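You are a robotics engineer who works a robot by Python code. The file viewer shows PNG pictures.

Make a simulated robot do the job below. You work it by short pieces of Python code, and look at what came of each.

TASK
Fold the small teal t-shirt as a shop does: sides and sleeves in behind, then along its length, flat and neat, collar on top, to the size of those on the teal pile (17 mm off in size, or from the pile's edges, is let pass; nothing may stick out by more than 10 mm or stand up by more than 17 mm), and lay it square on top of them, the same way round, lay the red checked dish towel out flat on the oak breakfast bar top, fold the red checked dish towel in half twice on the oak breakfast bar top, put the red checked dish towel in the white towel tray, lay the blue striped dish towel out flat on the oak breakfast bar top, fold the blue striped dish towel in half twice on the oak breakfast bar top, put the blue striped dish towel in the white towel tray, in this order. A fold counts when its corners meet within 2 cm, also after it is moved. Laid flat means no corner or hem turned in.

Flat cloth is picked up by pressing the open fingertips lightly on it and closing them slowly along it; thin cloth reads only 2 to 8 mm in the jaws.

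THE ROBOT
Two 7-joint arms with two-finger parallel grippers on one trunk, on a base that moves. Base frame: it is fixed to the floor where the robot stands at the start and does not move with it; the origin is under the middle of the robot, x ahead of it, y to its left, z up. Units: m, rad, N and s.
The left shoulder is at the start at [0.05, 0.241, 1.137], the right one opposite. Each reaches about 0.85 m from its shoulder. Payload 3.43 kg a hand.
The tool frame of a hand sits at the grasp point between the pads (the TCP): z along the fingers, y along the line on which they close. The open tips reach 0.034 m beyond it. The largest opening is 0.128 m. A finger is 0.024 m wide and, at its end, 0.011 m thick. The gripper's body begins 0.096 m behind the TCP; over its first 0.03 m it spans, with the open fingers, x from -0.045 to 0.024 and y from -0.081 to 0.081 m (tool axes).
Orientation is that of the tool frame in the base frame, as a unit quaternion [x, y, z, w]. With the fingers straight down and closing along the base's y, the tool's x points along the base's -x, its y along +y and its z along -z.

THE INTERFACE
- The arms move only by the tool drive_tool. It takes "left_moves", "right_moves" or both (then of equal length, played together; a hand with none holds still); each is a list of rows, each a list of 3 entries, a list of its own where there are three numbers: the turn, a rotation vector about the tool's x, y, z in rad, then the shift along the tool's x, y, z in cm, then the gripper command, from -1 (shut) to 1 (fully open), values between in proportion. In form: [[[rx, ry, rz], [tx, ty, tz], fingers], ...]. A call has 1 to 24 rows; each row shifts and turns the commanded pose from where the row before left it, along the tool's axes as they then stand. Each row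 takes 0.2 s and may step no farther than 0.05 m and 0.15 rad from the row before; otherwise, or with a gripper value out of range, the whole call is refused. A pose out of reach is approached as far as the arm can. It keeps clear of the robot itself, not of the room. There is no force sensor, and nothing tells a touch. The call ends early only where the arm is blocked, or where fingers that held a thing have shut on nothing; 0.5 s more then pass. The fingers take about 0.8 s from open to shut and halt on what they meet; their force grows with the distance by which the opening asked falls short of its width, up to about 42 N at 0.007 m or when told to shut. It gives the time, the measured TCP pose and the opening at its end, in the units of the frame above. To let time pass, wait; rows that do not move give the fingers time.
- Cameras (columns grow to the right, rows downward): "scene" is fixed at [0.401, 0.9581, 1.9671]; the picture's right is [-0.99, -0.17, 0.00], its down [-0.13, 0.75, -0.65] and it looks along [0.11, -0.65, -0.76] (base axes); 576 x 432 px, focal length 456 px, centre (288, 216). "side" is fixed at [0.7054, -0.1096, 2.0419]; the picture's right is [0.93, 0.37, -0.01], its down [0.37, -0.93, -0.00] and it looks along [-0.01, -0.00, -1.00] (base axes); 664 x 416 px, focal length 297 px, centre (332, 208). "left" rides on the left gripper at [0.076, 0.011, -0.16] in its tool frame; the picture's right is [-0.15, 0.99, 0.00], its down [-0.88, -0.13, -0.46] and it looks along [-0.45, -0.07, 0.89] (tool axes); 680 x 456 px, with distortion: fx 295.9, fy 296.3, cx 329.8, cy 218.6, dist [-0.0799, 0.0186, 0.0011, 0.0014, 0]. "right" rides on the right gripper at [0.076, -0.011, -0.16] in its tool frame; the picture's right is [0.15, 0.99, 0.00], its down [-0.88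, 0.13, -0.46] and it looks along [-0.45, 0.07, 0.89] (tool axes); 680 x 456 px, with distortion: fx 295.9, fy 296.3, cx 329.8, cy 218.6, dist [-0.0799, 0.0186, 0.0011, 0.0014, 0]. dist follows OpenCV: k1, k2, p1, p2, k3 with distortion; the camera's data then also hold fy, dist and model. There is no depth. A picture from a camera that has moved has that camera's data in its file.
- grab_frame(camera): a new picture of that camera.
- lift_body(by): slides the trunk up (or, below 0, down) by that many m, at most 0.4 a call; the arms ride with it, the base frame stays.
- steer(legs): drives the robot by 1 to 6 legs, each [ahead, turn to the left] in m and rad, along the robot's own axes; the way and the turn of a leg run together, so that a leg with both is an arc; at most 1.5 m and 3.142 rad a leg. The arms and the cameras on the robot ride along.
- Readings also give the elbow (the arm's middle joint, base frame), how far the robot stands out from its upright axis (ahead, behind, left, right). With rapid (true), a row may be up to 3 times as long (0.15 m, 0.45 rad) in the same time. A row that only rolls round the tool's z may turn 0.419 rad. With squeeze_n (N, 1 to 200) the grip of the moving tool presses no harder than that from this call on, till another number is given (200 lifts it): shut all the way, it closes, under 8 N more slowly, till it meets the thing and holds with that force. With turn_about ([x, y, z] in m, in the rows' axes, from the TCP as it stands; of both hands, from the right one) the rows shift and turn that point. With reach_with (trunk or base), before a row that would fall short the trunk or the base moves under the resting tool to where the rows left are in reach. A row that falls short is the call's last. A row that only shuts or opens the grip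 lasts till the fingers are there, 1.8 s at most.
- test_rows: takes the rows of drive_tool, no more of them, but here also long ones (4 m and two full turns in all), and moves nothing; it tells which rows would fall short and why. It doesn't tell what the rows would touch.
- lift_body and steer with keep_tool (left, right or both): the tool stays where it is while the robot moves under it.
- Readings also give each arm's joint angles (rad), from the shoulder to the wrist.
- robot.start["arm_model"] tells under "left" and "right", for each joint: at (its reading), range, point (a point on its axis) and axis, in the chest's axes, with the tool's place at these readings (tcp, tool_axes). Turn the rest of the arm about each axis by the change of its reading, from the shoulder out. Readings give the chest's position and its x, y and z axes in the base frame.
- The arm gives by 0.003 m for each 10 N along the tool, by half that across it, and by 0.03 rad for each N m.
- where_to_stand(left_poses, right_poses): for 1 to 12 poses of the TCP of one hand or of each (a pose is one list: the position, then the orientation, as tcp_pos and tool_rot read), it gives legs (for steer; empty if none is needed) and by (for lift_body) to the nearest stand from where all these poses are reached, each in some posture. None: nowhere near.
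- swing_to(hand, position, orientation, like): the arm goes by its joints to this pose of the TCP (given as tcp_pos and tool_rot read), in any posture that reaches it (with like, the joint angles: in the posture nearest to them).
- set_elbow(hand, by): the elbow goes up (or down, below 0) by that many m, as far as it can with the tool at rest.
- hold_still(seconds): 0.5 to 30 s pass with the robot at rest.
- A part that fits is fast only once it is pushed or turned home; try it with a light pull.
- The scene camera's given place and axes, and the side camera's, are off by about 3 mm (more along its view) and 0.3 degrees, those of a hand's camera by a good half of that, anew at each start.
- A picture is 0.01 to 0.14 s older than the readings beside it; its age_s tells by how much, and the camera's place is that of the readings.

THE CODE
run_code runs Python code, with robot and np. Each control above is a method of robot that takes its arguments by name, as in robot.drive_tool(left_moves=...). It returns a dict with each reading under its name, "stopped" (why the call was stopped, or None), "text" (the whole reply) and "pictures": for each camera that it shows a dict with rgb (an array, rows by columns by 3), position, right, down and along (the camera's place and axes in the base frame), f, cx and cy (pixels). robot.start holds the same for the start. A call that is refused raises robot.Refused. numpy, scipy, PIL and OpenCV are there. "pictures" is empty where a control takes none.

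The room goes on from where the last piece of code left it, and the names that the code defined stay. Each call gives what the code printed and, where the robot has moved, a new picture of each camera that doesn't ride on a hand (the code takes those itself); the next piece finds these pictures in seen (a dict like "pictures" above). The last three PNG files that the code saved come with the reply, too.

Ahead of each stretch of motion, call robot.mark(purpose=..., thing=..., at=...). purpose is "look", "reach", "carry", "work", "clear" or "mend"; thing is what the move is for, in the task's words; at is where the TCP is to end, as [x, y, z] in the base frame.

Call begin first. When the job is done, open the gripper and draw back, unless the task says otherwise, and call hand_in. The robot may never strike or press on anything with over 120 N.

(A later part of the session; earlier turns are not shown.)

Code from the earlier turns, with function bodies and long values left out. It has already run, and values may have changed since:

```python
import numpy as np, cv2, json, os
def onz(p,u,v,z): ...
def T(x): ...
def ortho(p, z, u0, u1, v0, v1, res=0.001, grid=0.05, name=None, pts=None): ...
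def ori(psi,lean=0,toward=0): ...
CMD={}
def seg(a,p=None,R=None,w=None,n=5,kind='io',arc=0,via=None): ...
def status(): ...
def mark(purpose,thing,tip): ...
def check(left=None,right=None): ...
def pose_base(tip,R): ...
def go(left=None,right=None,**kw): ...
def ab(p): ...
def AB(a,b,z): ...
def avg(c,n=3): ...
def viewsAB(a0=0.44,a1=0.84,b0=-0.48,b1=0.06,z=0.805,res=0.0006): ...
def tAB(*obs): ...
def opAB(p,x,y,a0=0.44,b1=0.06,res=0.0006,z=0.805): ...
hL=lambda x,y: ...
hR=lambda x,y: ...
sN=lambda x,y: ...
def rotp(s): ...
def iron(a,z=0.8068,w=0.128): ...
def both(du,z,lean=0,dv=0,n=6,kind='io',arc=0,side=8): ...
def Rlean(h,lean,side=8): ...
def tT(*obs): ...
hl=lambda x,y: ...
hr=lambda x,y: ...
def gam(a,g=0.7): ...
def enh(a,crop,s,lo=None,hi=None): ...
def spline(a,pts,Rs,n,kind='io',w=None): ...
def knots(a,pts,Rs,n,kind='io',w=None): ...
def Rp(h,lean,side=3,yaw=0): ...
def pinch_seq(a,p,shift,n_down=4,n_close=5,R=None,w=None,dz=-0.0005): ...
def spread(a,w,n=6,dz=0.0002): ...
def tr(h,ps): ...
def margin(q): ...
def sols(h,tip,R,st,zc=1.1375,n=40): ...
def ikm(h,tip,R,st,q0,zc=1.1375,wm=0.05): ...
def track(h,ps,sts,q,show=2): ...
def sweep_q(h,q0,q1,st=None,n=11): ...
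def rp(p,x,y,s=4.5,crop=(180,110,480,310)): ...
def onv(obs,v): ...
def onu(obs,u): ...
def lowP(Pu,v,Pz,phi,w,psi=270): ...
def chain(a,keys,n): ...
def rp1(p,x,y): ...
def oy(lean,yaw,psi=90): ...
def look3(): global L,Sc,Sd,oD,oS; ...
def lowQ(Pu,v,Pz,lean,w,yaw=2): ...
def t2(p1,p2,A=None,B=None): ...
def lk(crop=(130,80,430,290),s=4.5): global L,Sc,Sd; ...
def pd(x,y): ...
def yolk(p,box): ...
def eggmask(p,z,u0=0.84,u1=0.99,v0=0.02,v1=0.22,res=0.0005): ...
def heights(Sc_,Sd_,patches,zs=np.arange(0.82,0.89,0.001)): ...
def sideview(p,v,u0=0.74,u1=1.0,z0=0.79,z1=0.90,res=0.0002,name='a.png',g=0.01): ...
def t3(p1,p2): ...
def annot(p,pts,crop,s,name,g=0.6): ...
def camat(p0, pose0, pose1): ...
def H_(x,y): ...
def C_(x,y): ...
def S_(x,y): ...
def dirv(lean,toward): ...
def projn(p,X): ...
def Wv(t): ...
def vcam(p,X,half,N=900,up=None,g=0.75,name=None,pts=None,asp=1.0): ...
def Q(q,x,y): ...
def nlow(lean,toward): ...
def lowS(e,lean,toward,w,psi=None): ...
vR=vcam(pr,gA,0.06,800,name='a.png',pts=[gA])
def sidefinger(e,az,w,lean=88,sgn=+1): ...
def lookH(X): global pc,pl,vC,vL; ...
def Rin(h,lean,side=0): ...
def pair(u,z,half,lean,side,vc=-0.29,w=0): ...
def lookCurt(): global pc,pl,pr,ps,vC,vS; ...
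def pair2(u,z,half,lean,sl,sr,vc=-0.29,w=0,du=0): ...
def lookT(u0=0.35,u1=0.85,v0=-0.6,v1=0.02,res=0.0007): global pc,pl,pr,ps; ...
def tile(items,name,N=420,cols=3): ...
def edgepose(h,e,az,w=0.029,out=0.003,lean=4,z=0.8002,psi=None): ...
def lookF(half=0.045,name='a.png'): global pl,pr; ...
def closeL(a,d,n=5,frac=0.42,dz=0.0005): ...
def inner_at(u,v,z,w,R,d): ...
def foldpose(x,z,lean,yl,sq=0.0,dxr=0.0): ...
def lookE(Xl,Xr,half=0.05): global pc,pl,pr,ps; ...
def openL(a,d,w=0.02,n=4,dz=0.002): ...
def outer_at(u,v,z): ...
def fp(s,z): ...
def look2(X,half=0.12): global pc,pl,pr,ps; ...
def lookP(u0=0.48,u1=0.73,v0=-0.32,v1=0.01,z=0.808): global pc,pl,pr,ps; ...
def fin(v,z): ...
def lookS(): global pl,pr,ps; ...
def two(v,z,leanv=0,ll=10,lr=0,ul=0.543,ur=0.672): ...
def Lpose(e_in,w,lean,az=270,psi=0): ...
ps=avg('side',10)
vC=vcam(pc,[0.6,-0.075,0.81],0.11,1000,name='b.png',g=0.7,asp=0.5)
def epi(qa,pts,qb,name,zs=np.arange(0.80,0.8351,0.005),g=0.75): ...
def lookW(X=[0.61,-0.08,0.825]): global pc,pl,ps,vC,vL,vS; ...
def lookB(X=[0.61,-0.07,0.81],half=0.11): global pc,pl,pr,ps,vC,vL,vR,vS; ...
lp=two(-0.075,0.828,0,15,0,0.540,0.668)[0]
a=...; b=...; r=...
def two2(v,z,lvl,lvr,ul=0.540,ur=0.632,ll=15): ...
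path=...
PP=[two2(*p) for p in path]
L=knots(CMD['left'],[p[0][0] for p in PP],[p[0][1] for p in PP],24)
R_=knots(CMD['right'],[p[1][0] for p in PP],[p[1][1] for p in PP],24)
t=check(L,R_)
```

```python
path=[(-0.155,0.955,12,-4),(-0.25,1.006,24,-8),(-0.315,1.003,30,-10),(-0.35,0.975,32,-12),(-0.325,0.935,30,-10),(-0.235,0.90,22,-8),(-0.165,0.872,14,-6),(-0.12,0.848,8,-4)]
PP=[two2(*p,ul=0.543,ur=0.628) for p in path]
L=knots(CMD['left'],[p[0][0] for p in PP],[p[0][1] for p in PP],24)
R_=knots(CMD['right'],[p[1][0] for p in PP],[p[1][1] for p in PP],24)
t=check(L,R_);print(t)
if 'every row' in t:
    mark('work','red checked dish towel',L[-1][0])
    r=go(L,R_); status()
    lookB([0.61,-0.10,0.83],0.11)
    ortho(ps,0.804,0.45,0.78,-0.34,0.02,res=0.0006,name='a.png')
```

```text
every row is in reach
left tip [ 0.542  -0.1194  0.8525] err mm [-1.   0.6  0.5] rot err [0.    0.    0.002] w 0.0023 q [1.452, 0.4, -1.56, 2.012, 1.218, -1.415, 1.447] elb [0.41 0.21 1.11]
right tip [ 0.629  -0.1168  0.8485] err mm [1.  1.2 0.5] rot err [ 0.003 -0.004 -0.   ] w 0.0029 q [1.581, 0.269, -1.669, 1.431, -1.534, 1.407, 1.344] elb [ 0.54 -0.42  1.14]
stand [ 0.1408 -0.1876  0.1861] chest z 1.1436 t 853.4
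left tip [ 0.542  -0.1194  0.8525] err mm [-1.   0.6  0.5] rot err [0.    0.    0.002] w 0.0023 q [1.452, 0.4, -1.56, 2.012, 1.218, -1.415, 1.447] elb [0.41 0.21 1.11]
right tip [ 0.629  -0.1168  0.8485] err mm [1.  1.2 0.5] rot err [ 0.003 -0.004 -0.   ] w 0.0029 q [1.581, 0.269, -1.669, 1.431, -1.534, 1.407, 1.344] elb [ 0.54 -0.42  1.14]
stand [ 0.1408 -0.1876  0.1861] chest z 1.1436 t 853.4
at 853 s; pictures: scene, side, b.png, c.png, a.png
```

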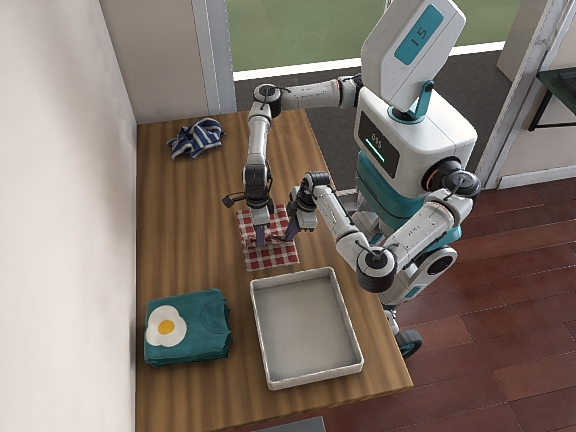

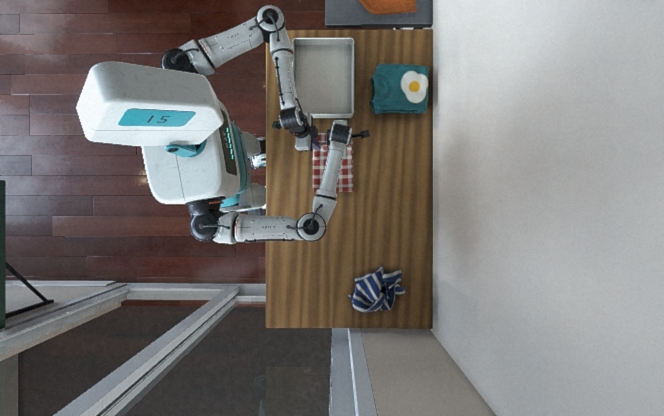

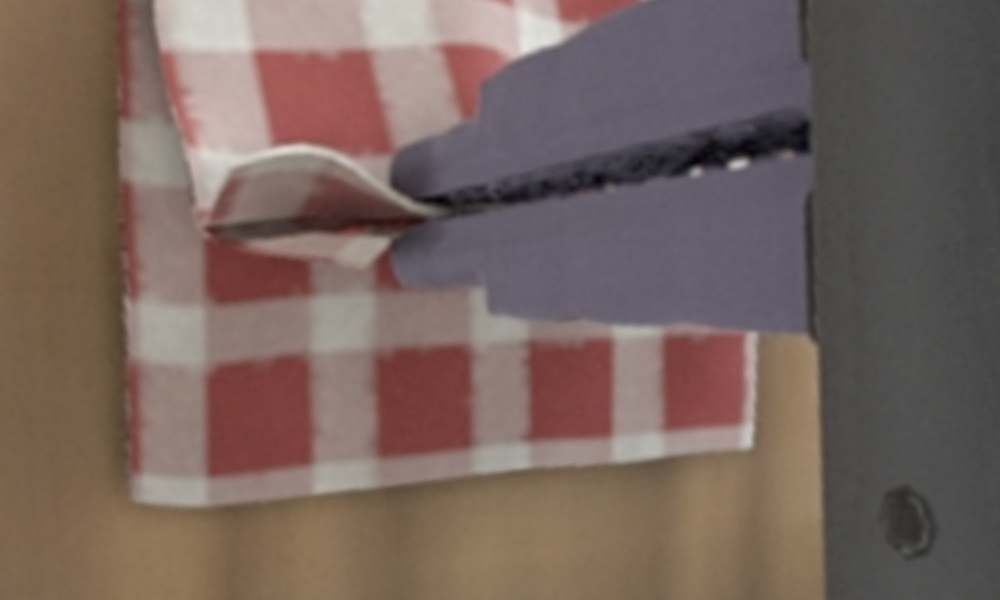

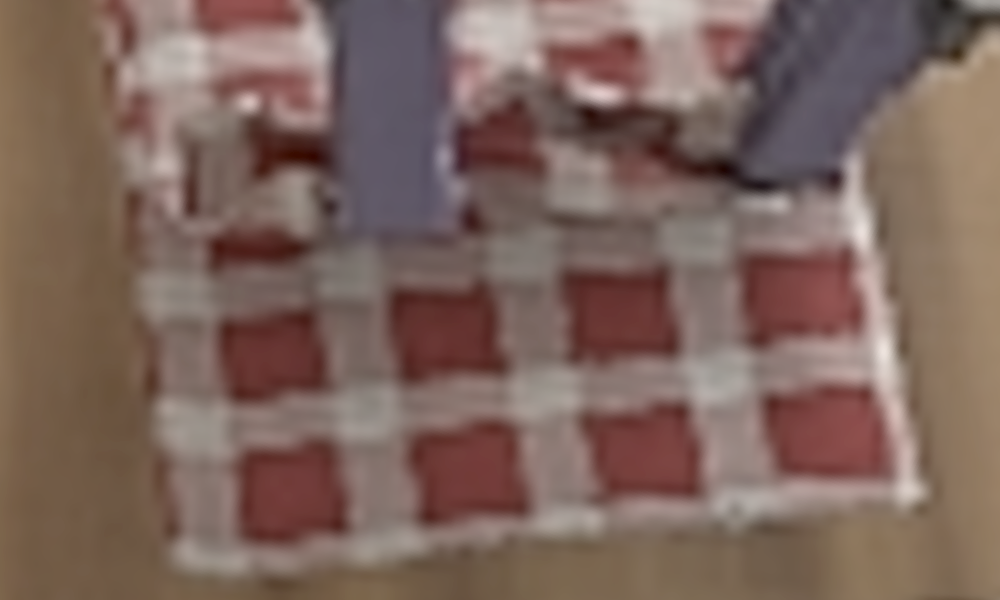

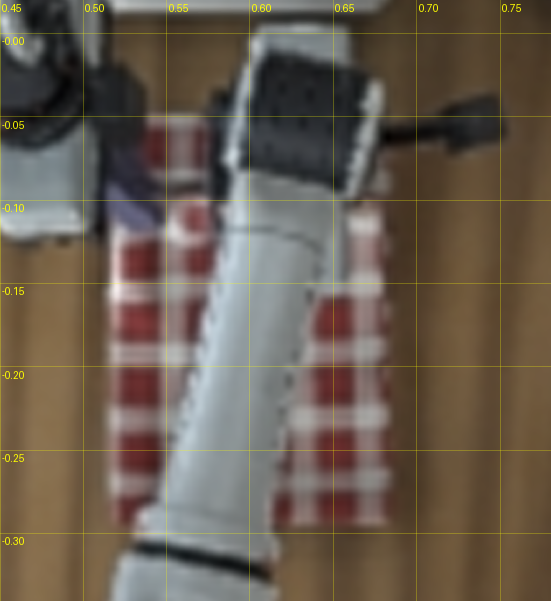

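```python
pr=avg('right',8); pc=avg('scene',16)
zR=vcam(pr,[0.655,-0.112,0.85],0.04,900,name='a.png',g=0.6,up=[0,-1,0],asp=0.7)
zC=vcam(pc,[0.655,-0.112,0.85],0.045,900,name='b.png',g=0.6,asp=0.8)
print('p3 corner',tT(Q(vR,362,268),Q(vC,303,240)))
print('p3 edge',tT(Q(vR,207,238),Q(vC,183,228)))
print('p4 corner',tT(Q(vR,232,170),Q(vC,180,125)))
print('low far',T(onz(vR,131,499,0.803)),'low near',T(onz(vR,753,448,0.803)))
epi(vR,[(362,268),(392,238),(207,238),(232,170),(300,145)],zC,'c.png',zs=np.arange(0.82,0.891,0.005),g=0.6)
```

```text
p3 corner (array([ 0.6499, -0.1083,  0.8504]), [0.0025, 0.0025])
p3 edge (array([ 0.6766, -0.1147,  0.85  ]), [0.0011, 0.0011])
p4 corner (array([ 0.6755, -0.1259,  0.8718]), [0.0008, 0.0008])
low far [ 0.6859 -0.057   0.803 ] low near [ 0.5201 -0.053   0.803 ]
at 853 s; pictures: a.png, b.png, c.png
```

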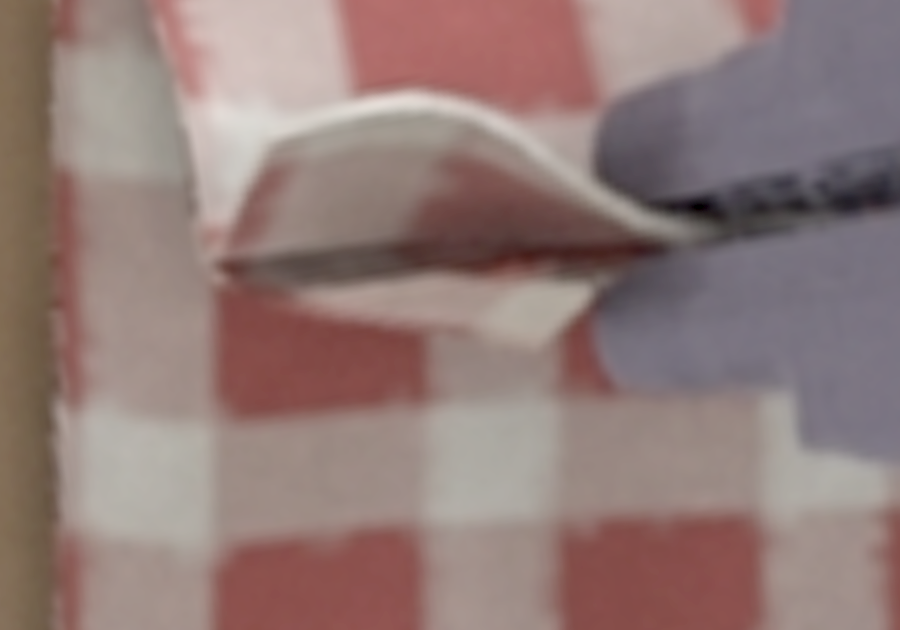

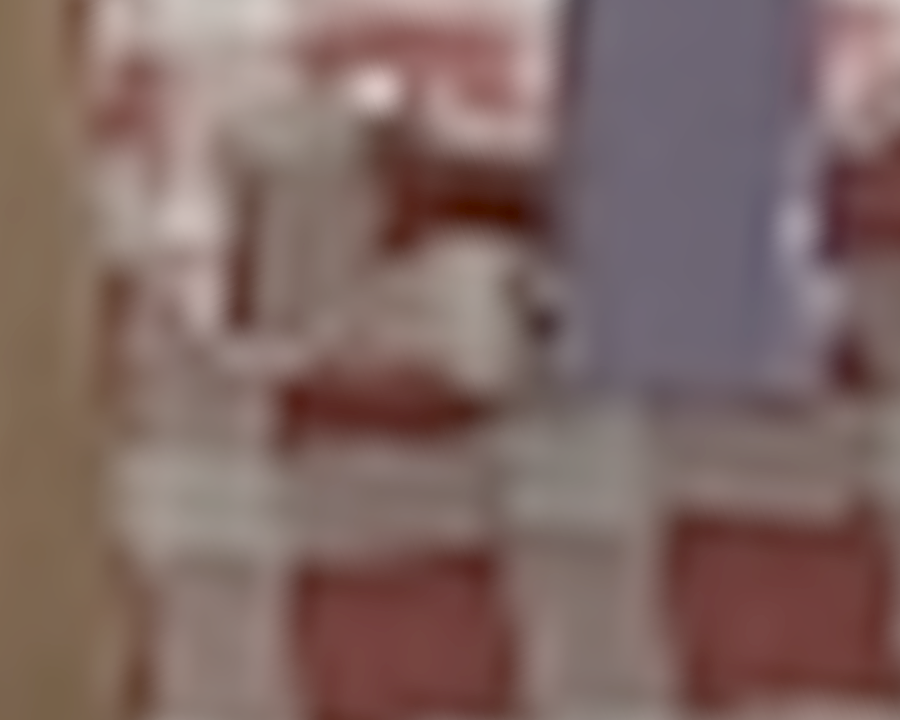

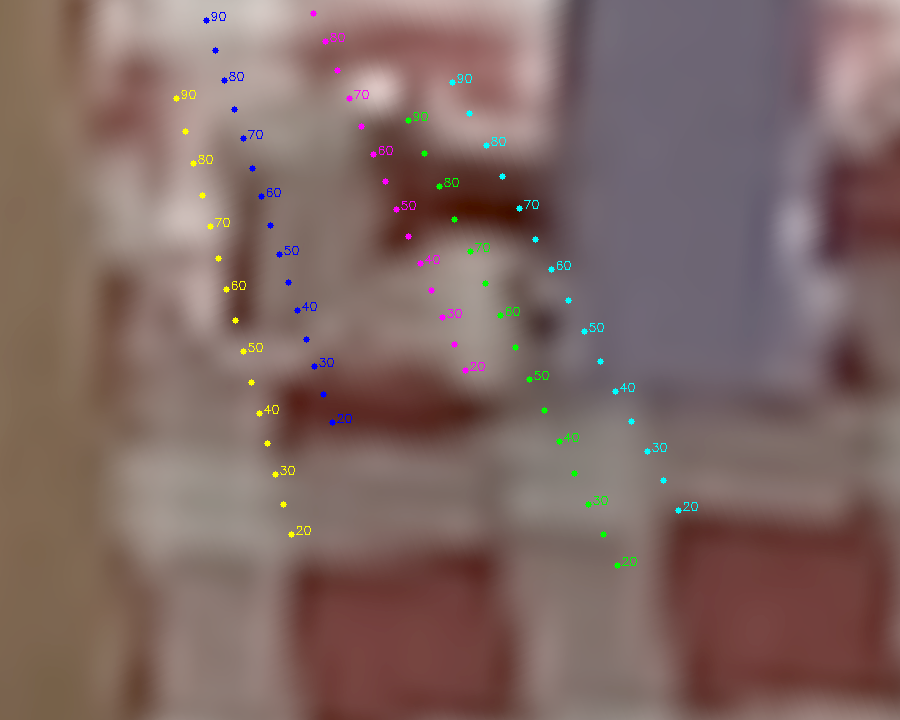

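```python
mark('work','red checked dish towel',[0.633,-0.092,0.809])
l1=two(-0.093,0.842,8,15,0,0.542,0.63)[0]; l2=two(-0.087,0.819,8,15,0,0.541,0.63)[0]
L=knots(CMD['left'],[l1[0],l2[0]],[l1[1],l2[1]],8)
R_=knots(CMD['right'],[[0.631,-0.097,0.834],[0.632,-0.092,0.8085]],[ori(180,0,270)]*2,8)
r=go(L,R_); status()
lookB([0.61,-0.08,0.815],0.11)
ortho(ps,0.804,0.45,0.78,-0.34,0.02,res=0.0006,name='a.png');
```

```text
left tip [ 0.5404 -0.0865  0.8205] err mm [-0.6  0.5  1.5] rot err [0.    0.    0.002] w 0.0023 q [1.388, 0.51, -1.599, 2.049, 1.145, -1.354, 1.391] elb [0.39 0.24 1.09]
right tip [ 0.6335 -0.0911  0.8085] err mm [1.5 0.9 0. ] rot err [ 0.006 -0.001 -0.001] w 0.0029 q [1.524, 0.106, -1.717, 1.232, -1.564, 1.407, 1.314] elb [ 0.54 -0.37  1.13]
stand [ 0.1408 -0.1877  0.1861] chest z 1.1436 t 855.4
left tip [ 0.5404 -0.0865  0.8205] err mm [-0.6  0.5  1.5] rot err [0.    0.    0.002] w 0.0023 q [1.388, 0.51, -1.599, 2.049, 1.145, -1.354, 1.391] elb [0.39 0.24 1.09]
right tip [ 0.6335 -0.0911  0.8085] err mm [1.5 0.9 0. ] rot err [ 0.006 -0.001 -0.001] w 0.0029 q [1.524, 0.106, -1.717, 1.232, -1.564, 1.407, 1.314] elb [ 0.54 -0.37  1.13]
stand [ 0.1408 -0.1877  0.1861] chest z 1.1436 t 855.4
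at 855 s; pictures: scene, side, b.png, c.png, a.png
```

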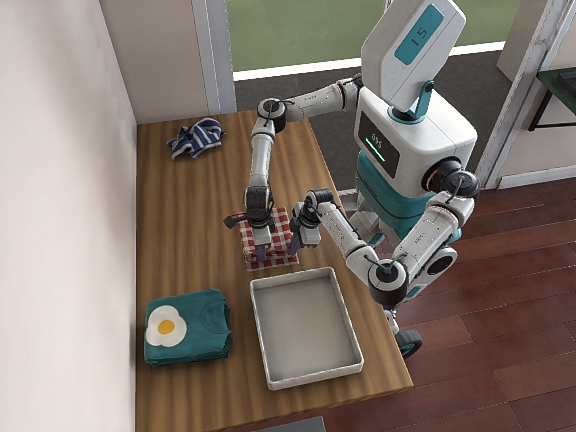

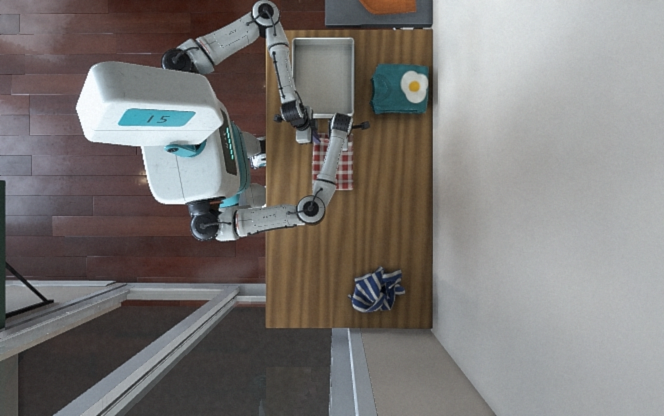

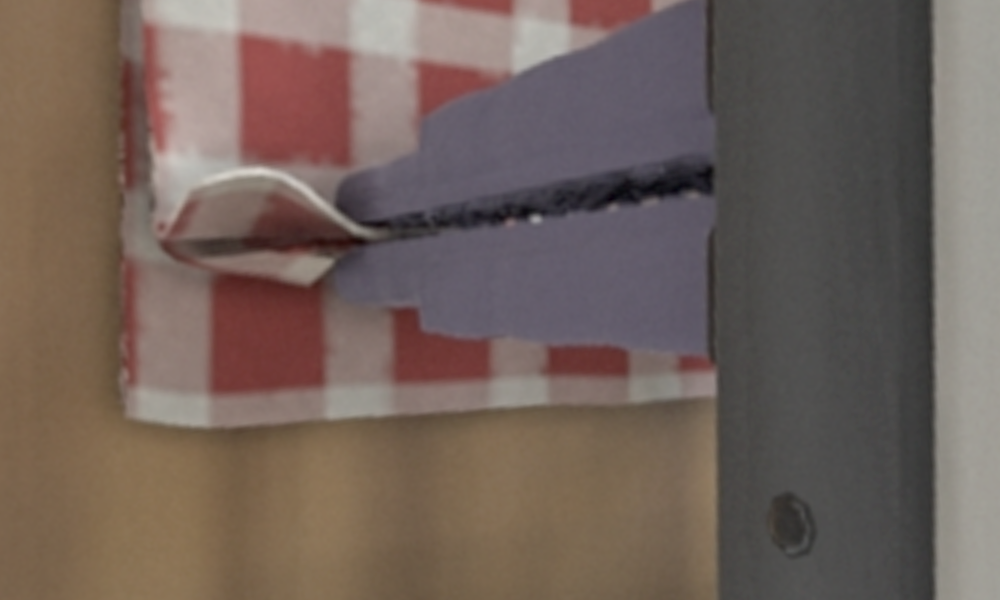

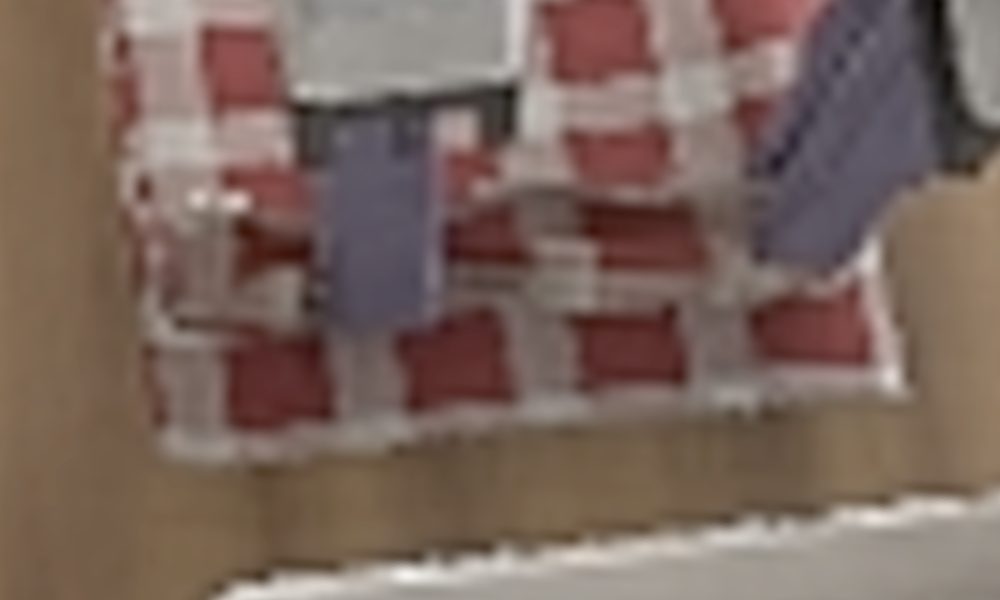

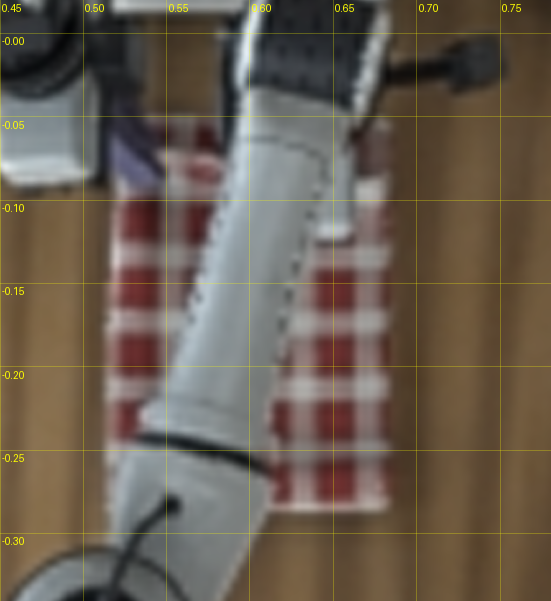

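```python
b=CMD['right']
R_=seg(b,w=0.006,n=1,kind='l')*3
R_+=seg(R_[-1],[0.646,-0.0915,0.8085],n=4)
mark('work','red checked dish towel',[0.67,-0.092,0.8085])
r=go(None,R_); status()
def lookR(X=[0.66,-0.085,0.815]):
    global pr,pc,zR,zC
    pr=avg('right',6); pc=avg('scene',14)
    zR=vcam(pr,X,0.05,900,name='a.png',g=0.6,up=[0,-1,0],asp=0.75)
    zC=vcam(pc,[0.62,-0.08,0.815],0.09,1000,name='b.png',g=0.6,asp=0.55)
lookR()
```

```text
left tip [ 0.5402 -0.0866  0.8203] err mm [-0.8  0.4  1.3] rot err [0.    0.    0.002] w 0.0023 q [1.388, 0.51, -1.599, 2.049, 1.145, -1.354, 1.391] elb [0.39 0.24 1.09]
right tip [ 0.647  -0.0909  0.8089] err mm [1.  0.6 0.4] rot err [-0.004  0.003 -0.001] w 0.0059 q [1.52, 0.08, -1.716, 1.15, -1.555, 1.419, 1.257] elb [ 0.54 -0.37  1.12]
stand [ 0.1408 -0.1876  0.1861] chest z 1.1436 t 857.3
left tip [ 0.5402 -0.0866  0.8203] err mm [-0.8  0.4  1.3] rot err [0.    0.    0.002] w 0.0023 q [1.388, 0.51, -1.599, 2.049, 1.145, -1.354, 1.391] elb [0.39 0.24 1.09]
right tip [ 0.647  -0.0909  0.8089] err mm [1.  0.6 0.4] rot err [-0.004  0.003 -0.001] w 0.0059 q [1.52, 0.08, -1.716, 1.15, -1.555, 1.419, 1.257] elb [ 0.54 -0.37  1.12]
stand [ 0.1408 -0.1876  0.1861] chest z 1.1436 t 857.3
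at 857 s; pictures: scene, side, a.png, b.png
```

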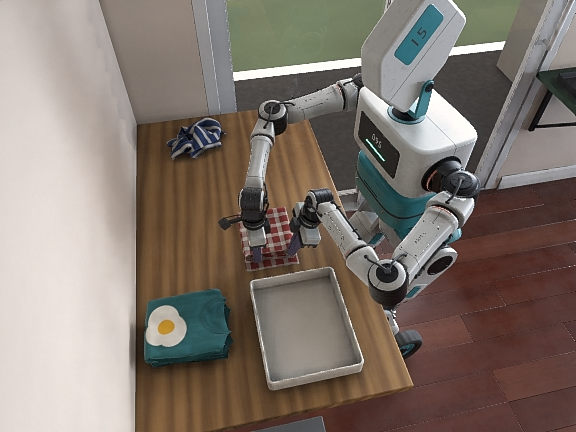

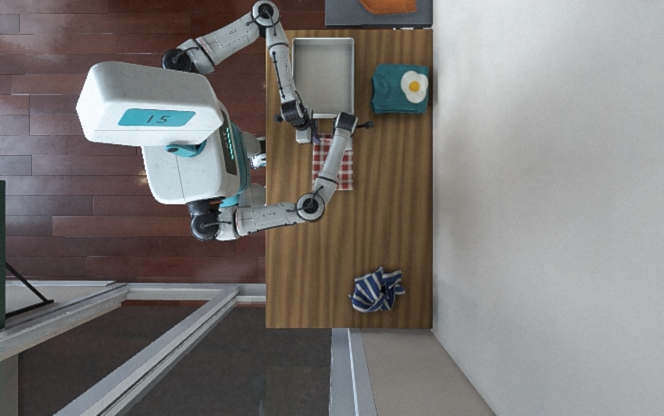

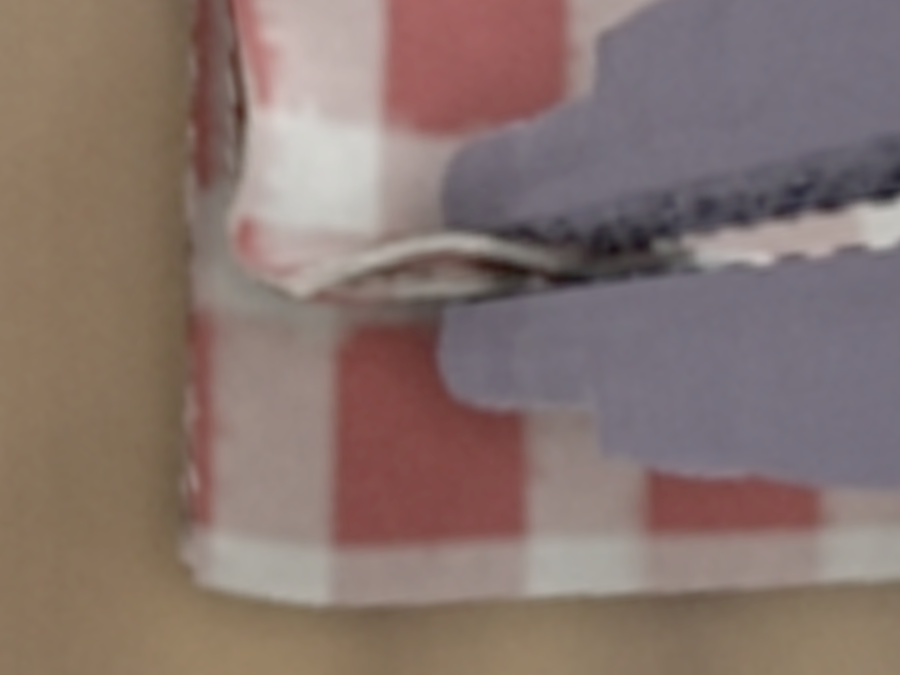

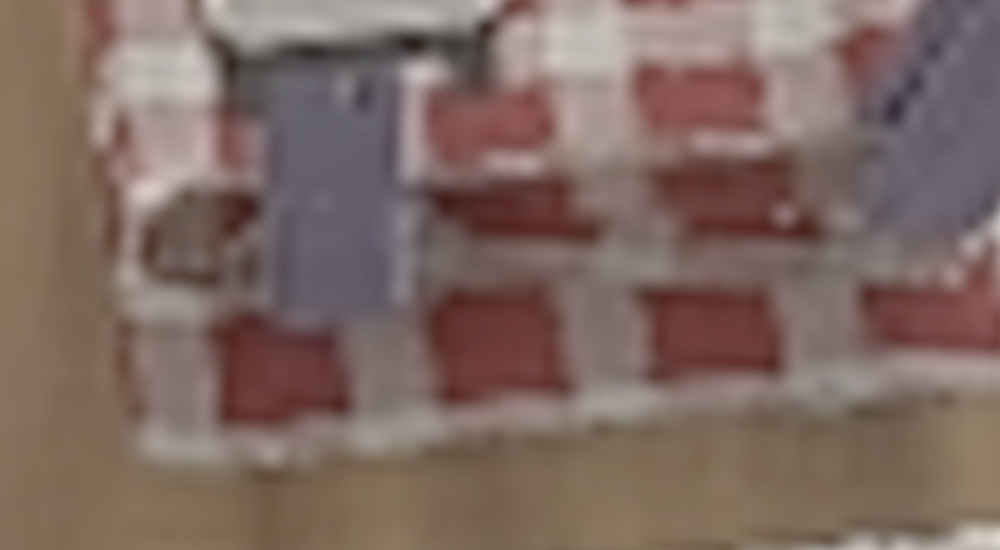

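```python
for (v,z,lv,ur,ll) in [(-0.12,0.88,35,0.618,22),(-0.14,0.90,45,0.618,22),(-0.18,0.94,55,0.618,22),(-0.22,0.96,65,0.618,22),(-0.18,0.94,45,0.618,22)]:
    l0=two(-0.087,0.819,8,ll,0,0.541,ur)[0]; r0=(np.array([ur,-0.0915,0.8085]),ori(180,0,270),0.0)
    l1=two(v,z+0.005,lv*0.5,ll,0,0.541,ur)[0]; r1=two(v,z,lv,ll,0,0.541,ur)[1]
    LL=[l0]+seg(l0,*l1,n=5); RR=[r0]+seg(r0,*r1,n=5)
    print(v,z,lv,check(LL,RR)[:260])
```

```text
-0.12 0.88 35 right hand would fall short: row 6 (row 6: the arm would meet the robot's body; short by 0.009 m and 0.087 rad; no clear posture reaches the last pose from here; it does with the base 0.1 m ahead and 0.0 to the left and the trunk moved by -0.15; it does with t
-0.14 0.9 45 right hand would fall short: row 5, 6 (row 5: the arm would meet the robot's body; short by 0.012 m and 0.122 rad; no clear posture reaches the last pose from here; it does with the tool turned by [0.227, -0.052, 0.14] rad about the base axes; with reach_with 
-0.18 0.94 55 right hand would fall short: row 5, 6 (row 5: the arm would meet the robot's body; short by 0.019 m and 0.14 rad; no clear posture reaches the last pose from here; it does with the tool turned by [0.209, -0.035, 0.157] rad about the base axes; with reach_with 
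-0.22 0.96 65 left hand would fall short: row 6 (row 6: the arm would meet the other arm; short by 0.007 m and 0.017 rad; another posture of the arm reaches the last pose; with reach_with the robot looks for a place from which the rows are in reach)
right hand would fall sh
-0.18 0.94 45 right hand would fall short: row 6 (row 6: the arm would meet the robot's body; short by 0.008 m and 0.052 rad; no clear posture reaches the last pose from here; it does with the base 0.2 m ahead and 0.0 to the left and the trunk moved by -0.15; it does with t
at 857 s; pictures: scene, side
```

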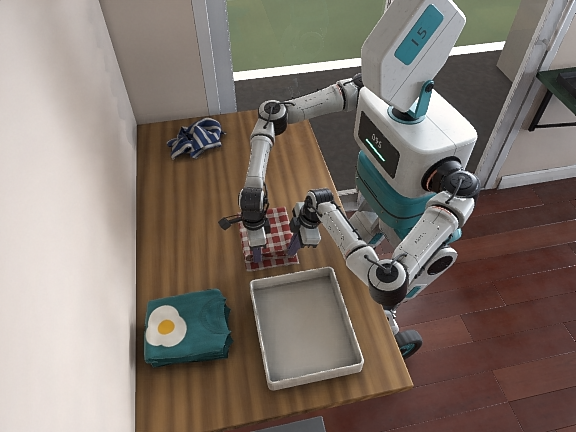

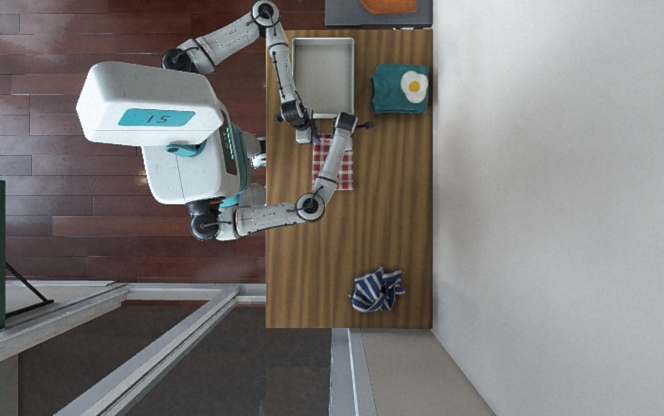

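```python
mark('mend','red checked dish towel',[0.615,-0.118,0.868])
l0=two(-0.087,0.819,8,22,0,0.540,0.615)[0]
L=seg(CMD['left'],l0[0],l0[1],0.0,n=6)
R_=seg(CMD['right'],[0.614,-0.0915,0.8085],None,0.009,n=6)
R_+=seg(R_[-1],w=0.0,n=1,kind='l')*2
L+= [L[-1]]*2
l1=two(-0.112,0.872,14,22,0,0.540,0.615)[0]; r1=two(-0.118,0.868,25,22,0,0.540,0.614)[1]
L2=seg(L[-1],l1[0],l1[1],0.0,n=7); R2=seg(R_[-1],r1[0],r1[1],0.0,n=7)
t=check(L+L2,R_+R2);print(t)
if 'every row' in t:
    r=go(L,R_); print(r['right_gripper_width'])
    if 0.0026<r['right_gripper_width']<0.004:
        r=go(L2,R2)
    status()
    pr=avg('right',6); pc=avg('scene',14)
    X=CMD['right'][0]+np.array([0.04,0.01,0])
    zR=vcam(pr,X,0.06,900,name='a.png',g=0.6,up=[0,-1,0],asp=0.75)
    zC=vcam(pc,X-np.array([0.03,0,0]),0.09,1000,name='b.png',g=0.6,asp=0.6)
```

```text
every row is in reach
left tip [ 0.5388 -0.0871  0.8198] err mm [-1.2 -0.1  0.8] rot err [-0.002  0.004  0.   ] w 0.0023 q [1.365, 0.529, -1.635, 2.154, 0.963, -1.356, 1.497] elb [0.38 0.24 1.09]
right tip [ 0.6153 -0.0913  0.809 ] err mm [1.3 0.2 0.5] rot err [-0.004 -0.001 -0.003] w 0.0032 q [1.529, 0.119, -1.723, 1.309, -1.573, 1.41, 1.381] elb [ 0.54 -0.38  1.13]
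stand [ 0.1408 -0.1876  0.1861] chest z 1.1436 t 859.6
0.0032
left tip [ 0.5393 -0.1117  0.8729] err mm [-0.7  0.3  0.9] rot err [0.007 0.003 0.006] w 0.0023 q [1.419, 0.525, -1.515, 2.176, 1.1, -1.365, 1.491] elb [0.39 0.24 1.1 ]
right tip [ 0.6153 -0.1171  0.8689] err mm [1.3 0.9 0.9] rot err [ 0.001 -0.003 -0.003] w 0.0032 q [1.632, -0.208, -1.81, 0.908, -1.494, 1.829, 1.274] elb [ 0.51 -0.28  1.16]
stand [ 0.1408 -0.1876  0.1861] chest z 1.1436 t 861.6
left tip [ 0.5393 -0.1117  0.8729] err mm [-0.7  0.3  0.9] rot err [0.007 0.003 0.006] w 0.0023 q [1.419, 0.525, -1.515, 2.176, 1.1, -1.365, 1.491] elb [0.39 0.24 1.1 ]
right tip [ 0.6153 -0.1171  0.8689] err mm [1.3 0.9 0.9] rot err [ 0.001 -0.003 -0.003] w 0.0032 q [1.632, -0.208, -1.81, 0.908, -1.494, 1.829, 1.274] elb [ 0.51 -0.28  1.16]
stand [ 0.1408 -0.1876  0.1861] chest z 1.1436 t 861.6
at 862 s; pictures: scene, side, a.png, b.png
```

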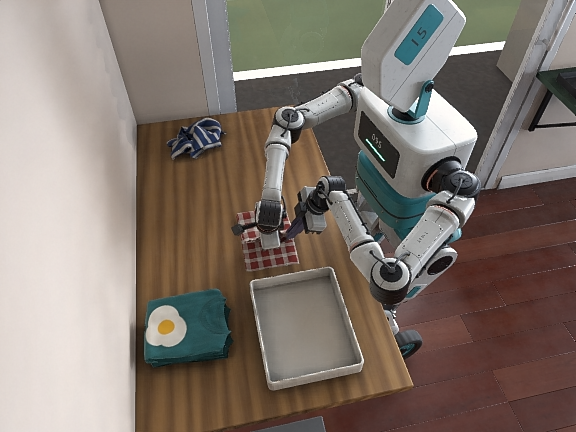

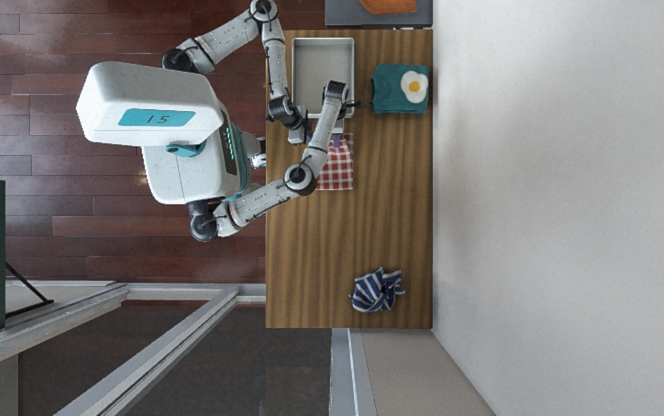

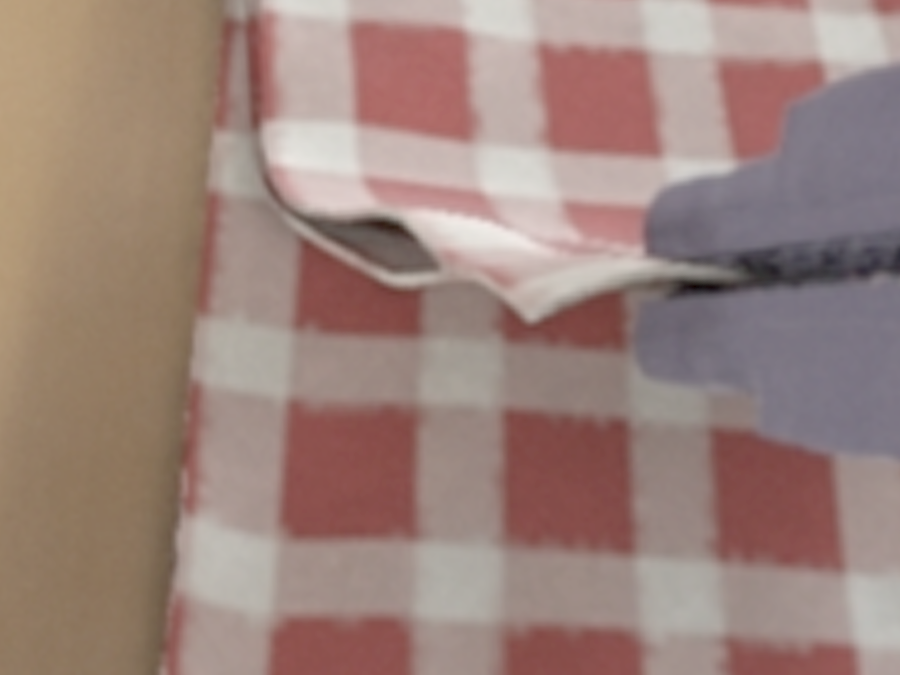

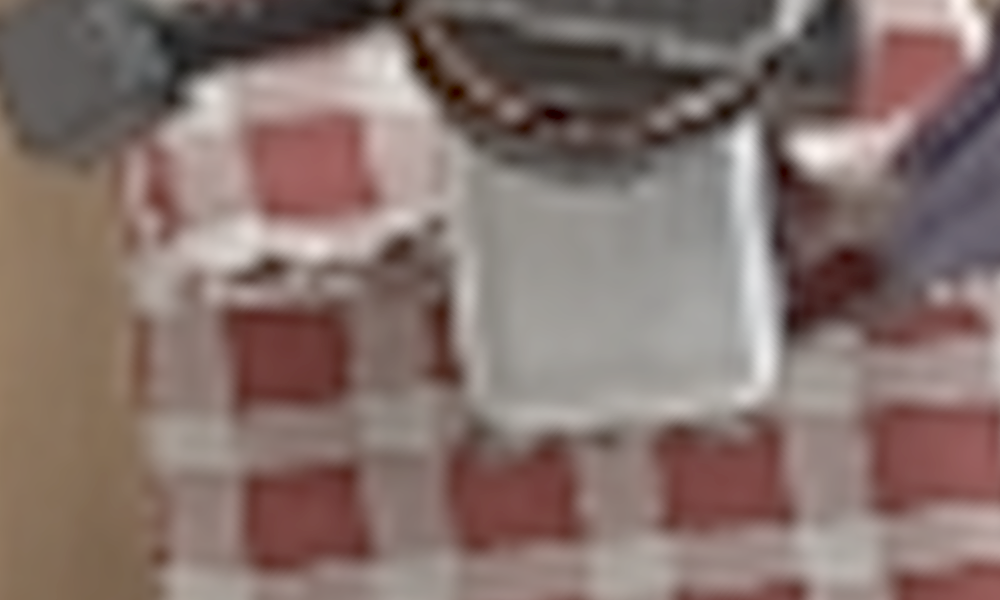

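```python
ps=avg('side',12); pl=avg('left',4)
X=np.array([0.655,-0.107,0.868])
zS=vcam(ps,X,0.06,900,name='a.png',g=0.6,up=[0,-1,0],asp=0.75)
zL=vcam(pl,X,0.07,900,name='b.png',g=0.6,asp=0.75)
zC=vcam(pc,X,0.05,900,g=0.6,asp=0.75)
epi(zR,[(530,320),(400,285),(400,220),(270,170),(440,275)],zC,'c.png',zs=np.arange(0.84,0.901,0.005),g=0.6)
```

```text
at 862 s; pictures: a.png, b.png, c.png
```

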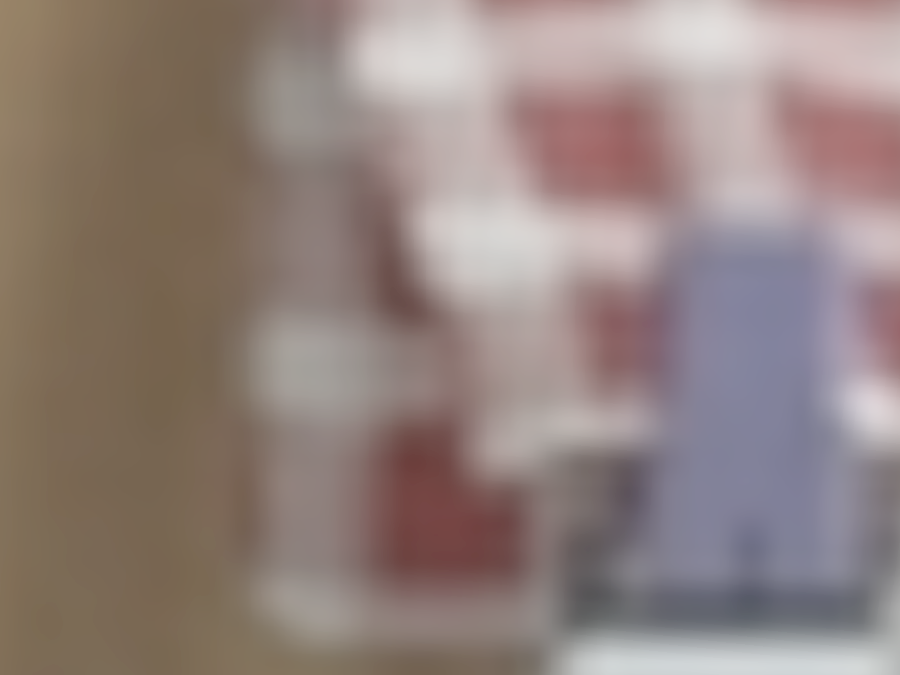

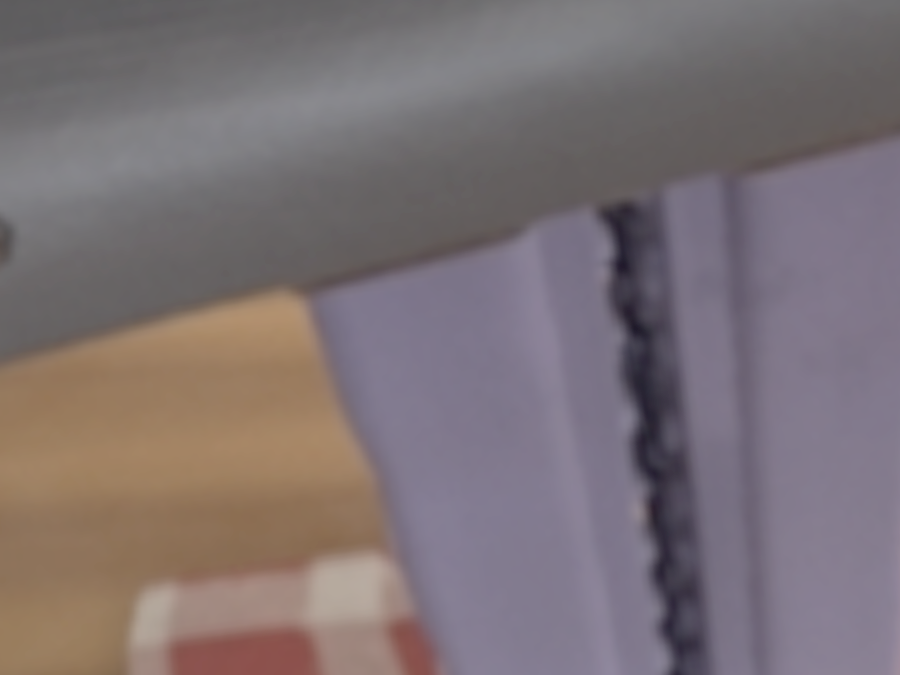

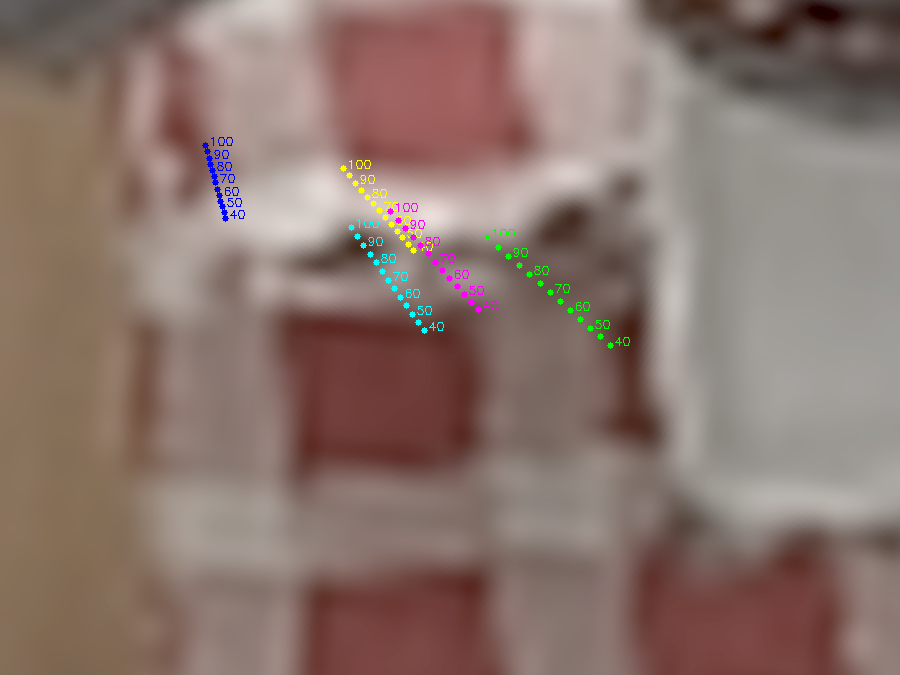

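```python
l1=two(-0.112,0.868,8,15,0,0.540,0.615)[0]; r1=two(-0.118,0.864,2,22,0,0.540,0.628)[1]
L=seg(CMD['left'],l1[0],l1[1],0.0,n=6); R_=seg(CMD['right'],r1[0],r1[1],0.0,n=6)
r=go(L,R_); status()
def lookR2():
    global pr,pc,zR,zC,ps
    pr=avg('right',6); pc=avg('scene',14); ps=avg('side',8)
    X=CMD['right'][0]+np.array([0.03,0.005,0.005])
    zR=vcam(pr,X,0.05,900,name='a.png',g=0.6,up=[0,-1,0],asp=0.75)
    zC=vcam(pc,X-np.array([0.04,0,0]),0.09,1000,name='b.png',g=0.6,asp=0.6)
    ortho(ps,0.804,0.45,0.78,-0.34,0.02,res=0.0006,name='c.png')
lookR2()
```

```text
left tip [ 0.5389 -0.112   0.8688] err mm [-1.1 -0.   0.8] rot err [-0.001  0.005  0.001] w 0.0023 q [1.457, 0.426, -1.51, 2.039, 1.251, -1.456, 1.428] elb [0.41 0.22 1.11]
right tip [ 0.6296 -0.1173  0.8647] err mm [1.6 0.7 0.7] rot err [ 0.003  0.002 -0.003] w 0.0032 q [1.621, 0.176, -1.674, 1.332, -1.506, 1.522, 1.337] elb [ 0.54 -0.39  1.16]
stand [ 0.1408 -0.1876  0.1861] chest z 1.1436 t 863.4
left tip [ 0.5389 -0.112   0.8688] err mm [-1.1 -0.   0.8] rot err [-0.001  0.005  0.001] w 0.0023 q [1.457, 0.426, -1.51, 2.039, 1.251, -1.456, 1.428] elb [0.41 0.22 1.11]
right tip [ 0.6296 -0.1173  0.8647] err mm [1.6 0.7 0.7] rot err [ 0.003  0.002 -0.003] w 0.0032 q [1.621, 0.176, -1.674, 1.332, -1.506, 1.522, 1.337] elb [ 0.54 -0.39  1.16]
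stand [ 0.1408 -0.1876  0.1861] chest z 1.1436 t 863.4
at 863 s; pictures: scene, side, a.png, b.png, c.png
```

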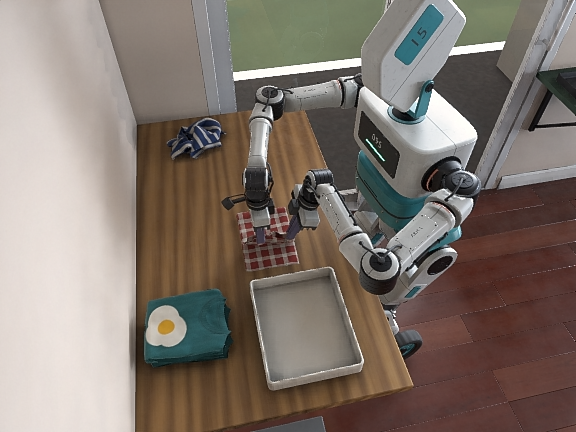

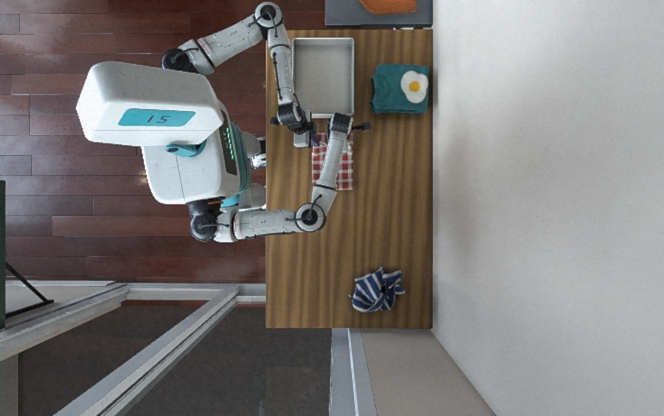

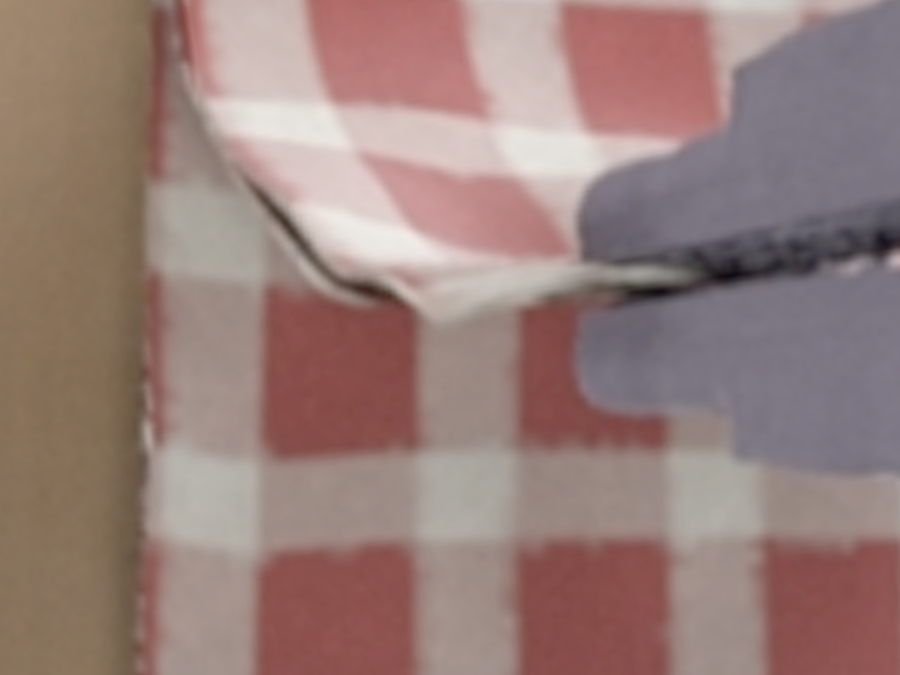

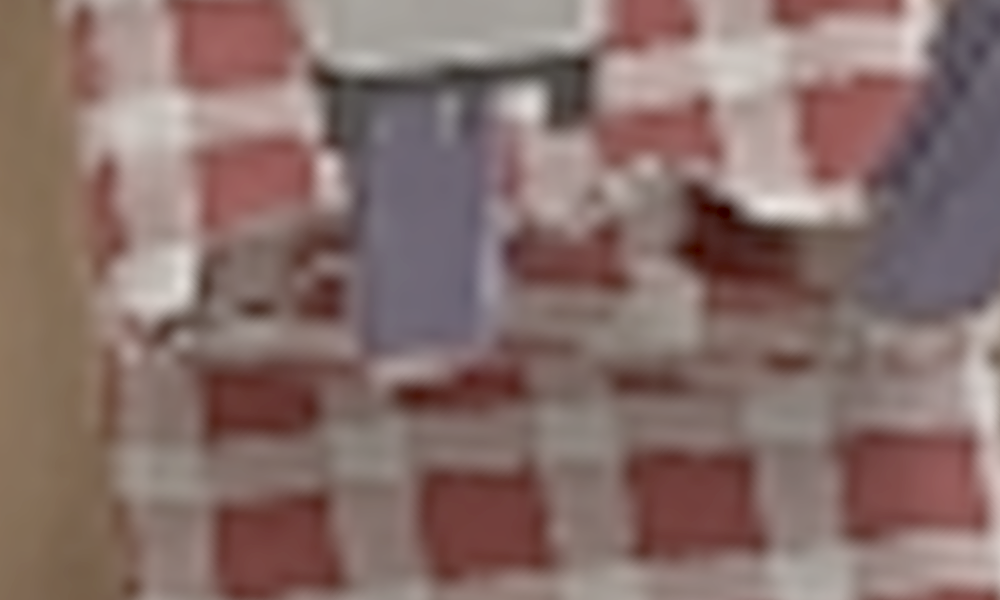

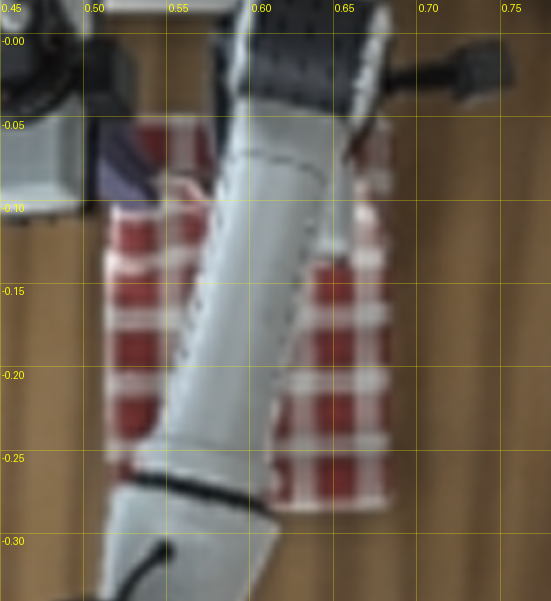

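```python
mark('work','red checked dish towel',[0.538,-0.084,0.814])
l1=two(-0.088,0.836,10,13,0,0.538,0.63)[0]; l2=two(-0.083,0.815,14,12,0,0.537,0.63)[0]
L=knots(CMD['left'],[l1[0],l2[0]],[l1[1],l2[1]],8)
R_=seg(CMD['right'],[0.634,-0.103,0.838],ori(180,8,90),0.0,n=8)
r=go(L,R_); status()
lookB([0.58,-0.08,0.815],0.11)
```

```text
left tip [ 0.5369 -0.0828  0.8178] err mm [-0.1  0.2  2.8] rot err [-0.003 -0.007  0.001] w 0.0023 q [1.319, 0.602, -1.531, 2.042, 1.211, -1.274, 1.269] elb [0.37 0.26 1.08]
right tip [ 0.6341 -0.1017  0.8382] err mm [0.1 1.3 0.2] rot err [ 0.001  0.001 -0.002] w 0.0032 q [1.539, 0.271, -1.648, 1.407, -1.55, 1.344, 1.318] elb [ 0.54 -0.42  1.13]
stand [ 0.1408 -0.1876  0.1861] chest z 1.1436 t 865.4
left tip [ 0.5369 -0.0828  0.8178] err mm [-0.1  0.2  2.8] rot err [-0.003 -0.007  0.001] w 0.0023 q [1.319, 0.602, -1.531, 2.042, 1.211, -1.274, 1.269] elb [0.37 0.26 1.08]
right tip [ 0.6341 -0.1017  0.8382] err mm [0.1 1.3 0.2] rot err [ 0.001  0.001 -0.002] w 0.0032 q [1.539, 0.271, -1.648, 1.407, -1.55, 1.344, 1.318] elb [ 0.54 -0.42  1.13]
stand [ 0.1408 -0.1876  0.1861] chest z 1.1436 t 865.4
at 865 s; pictures: scene, side, a.png, b.png, c.png
```

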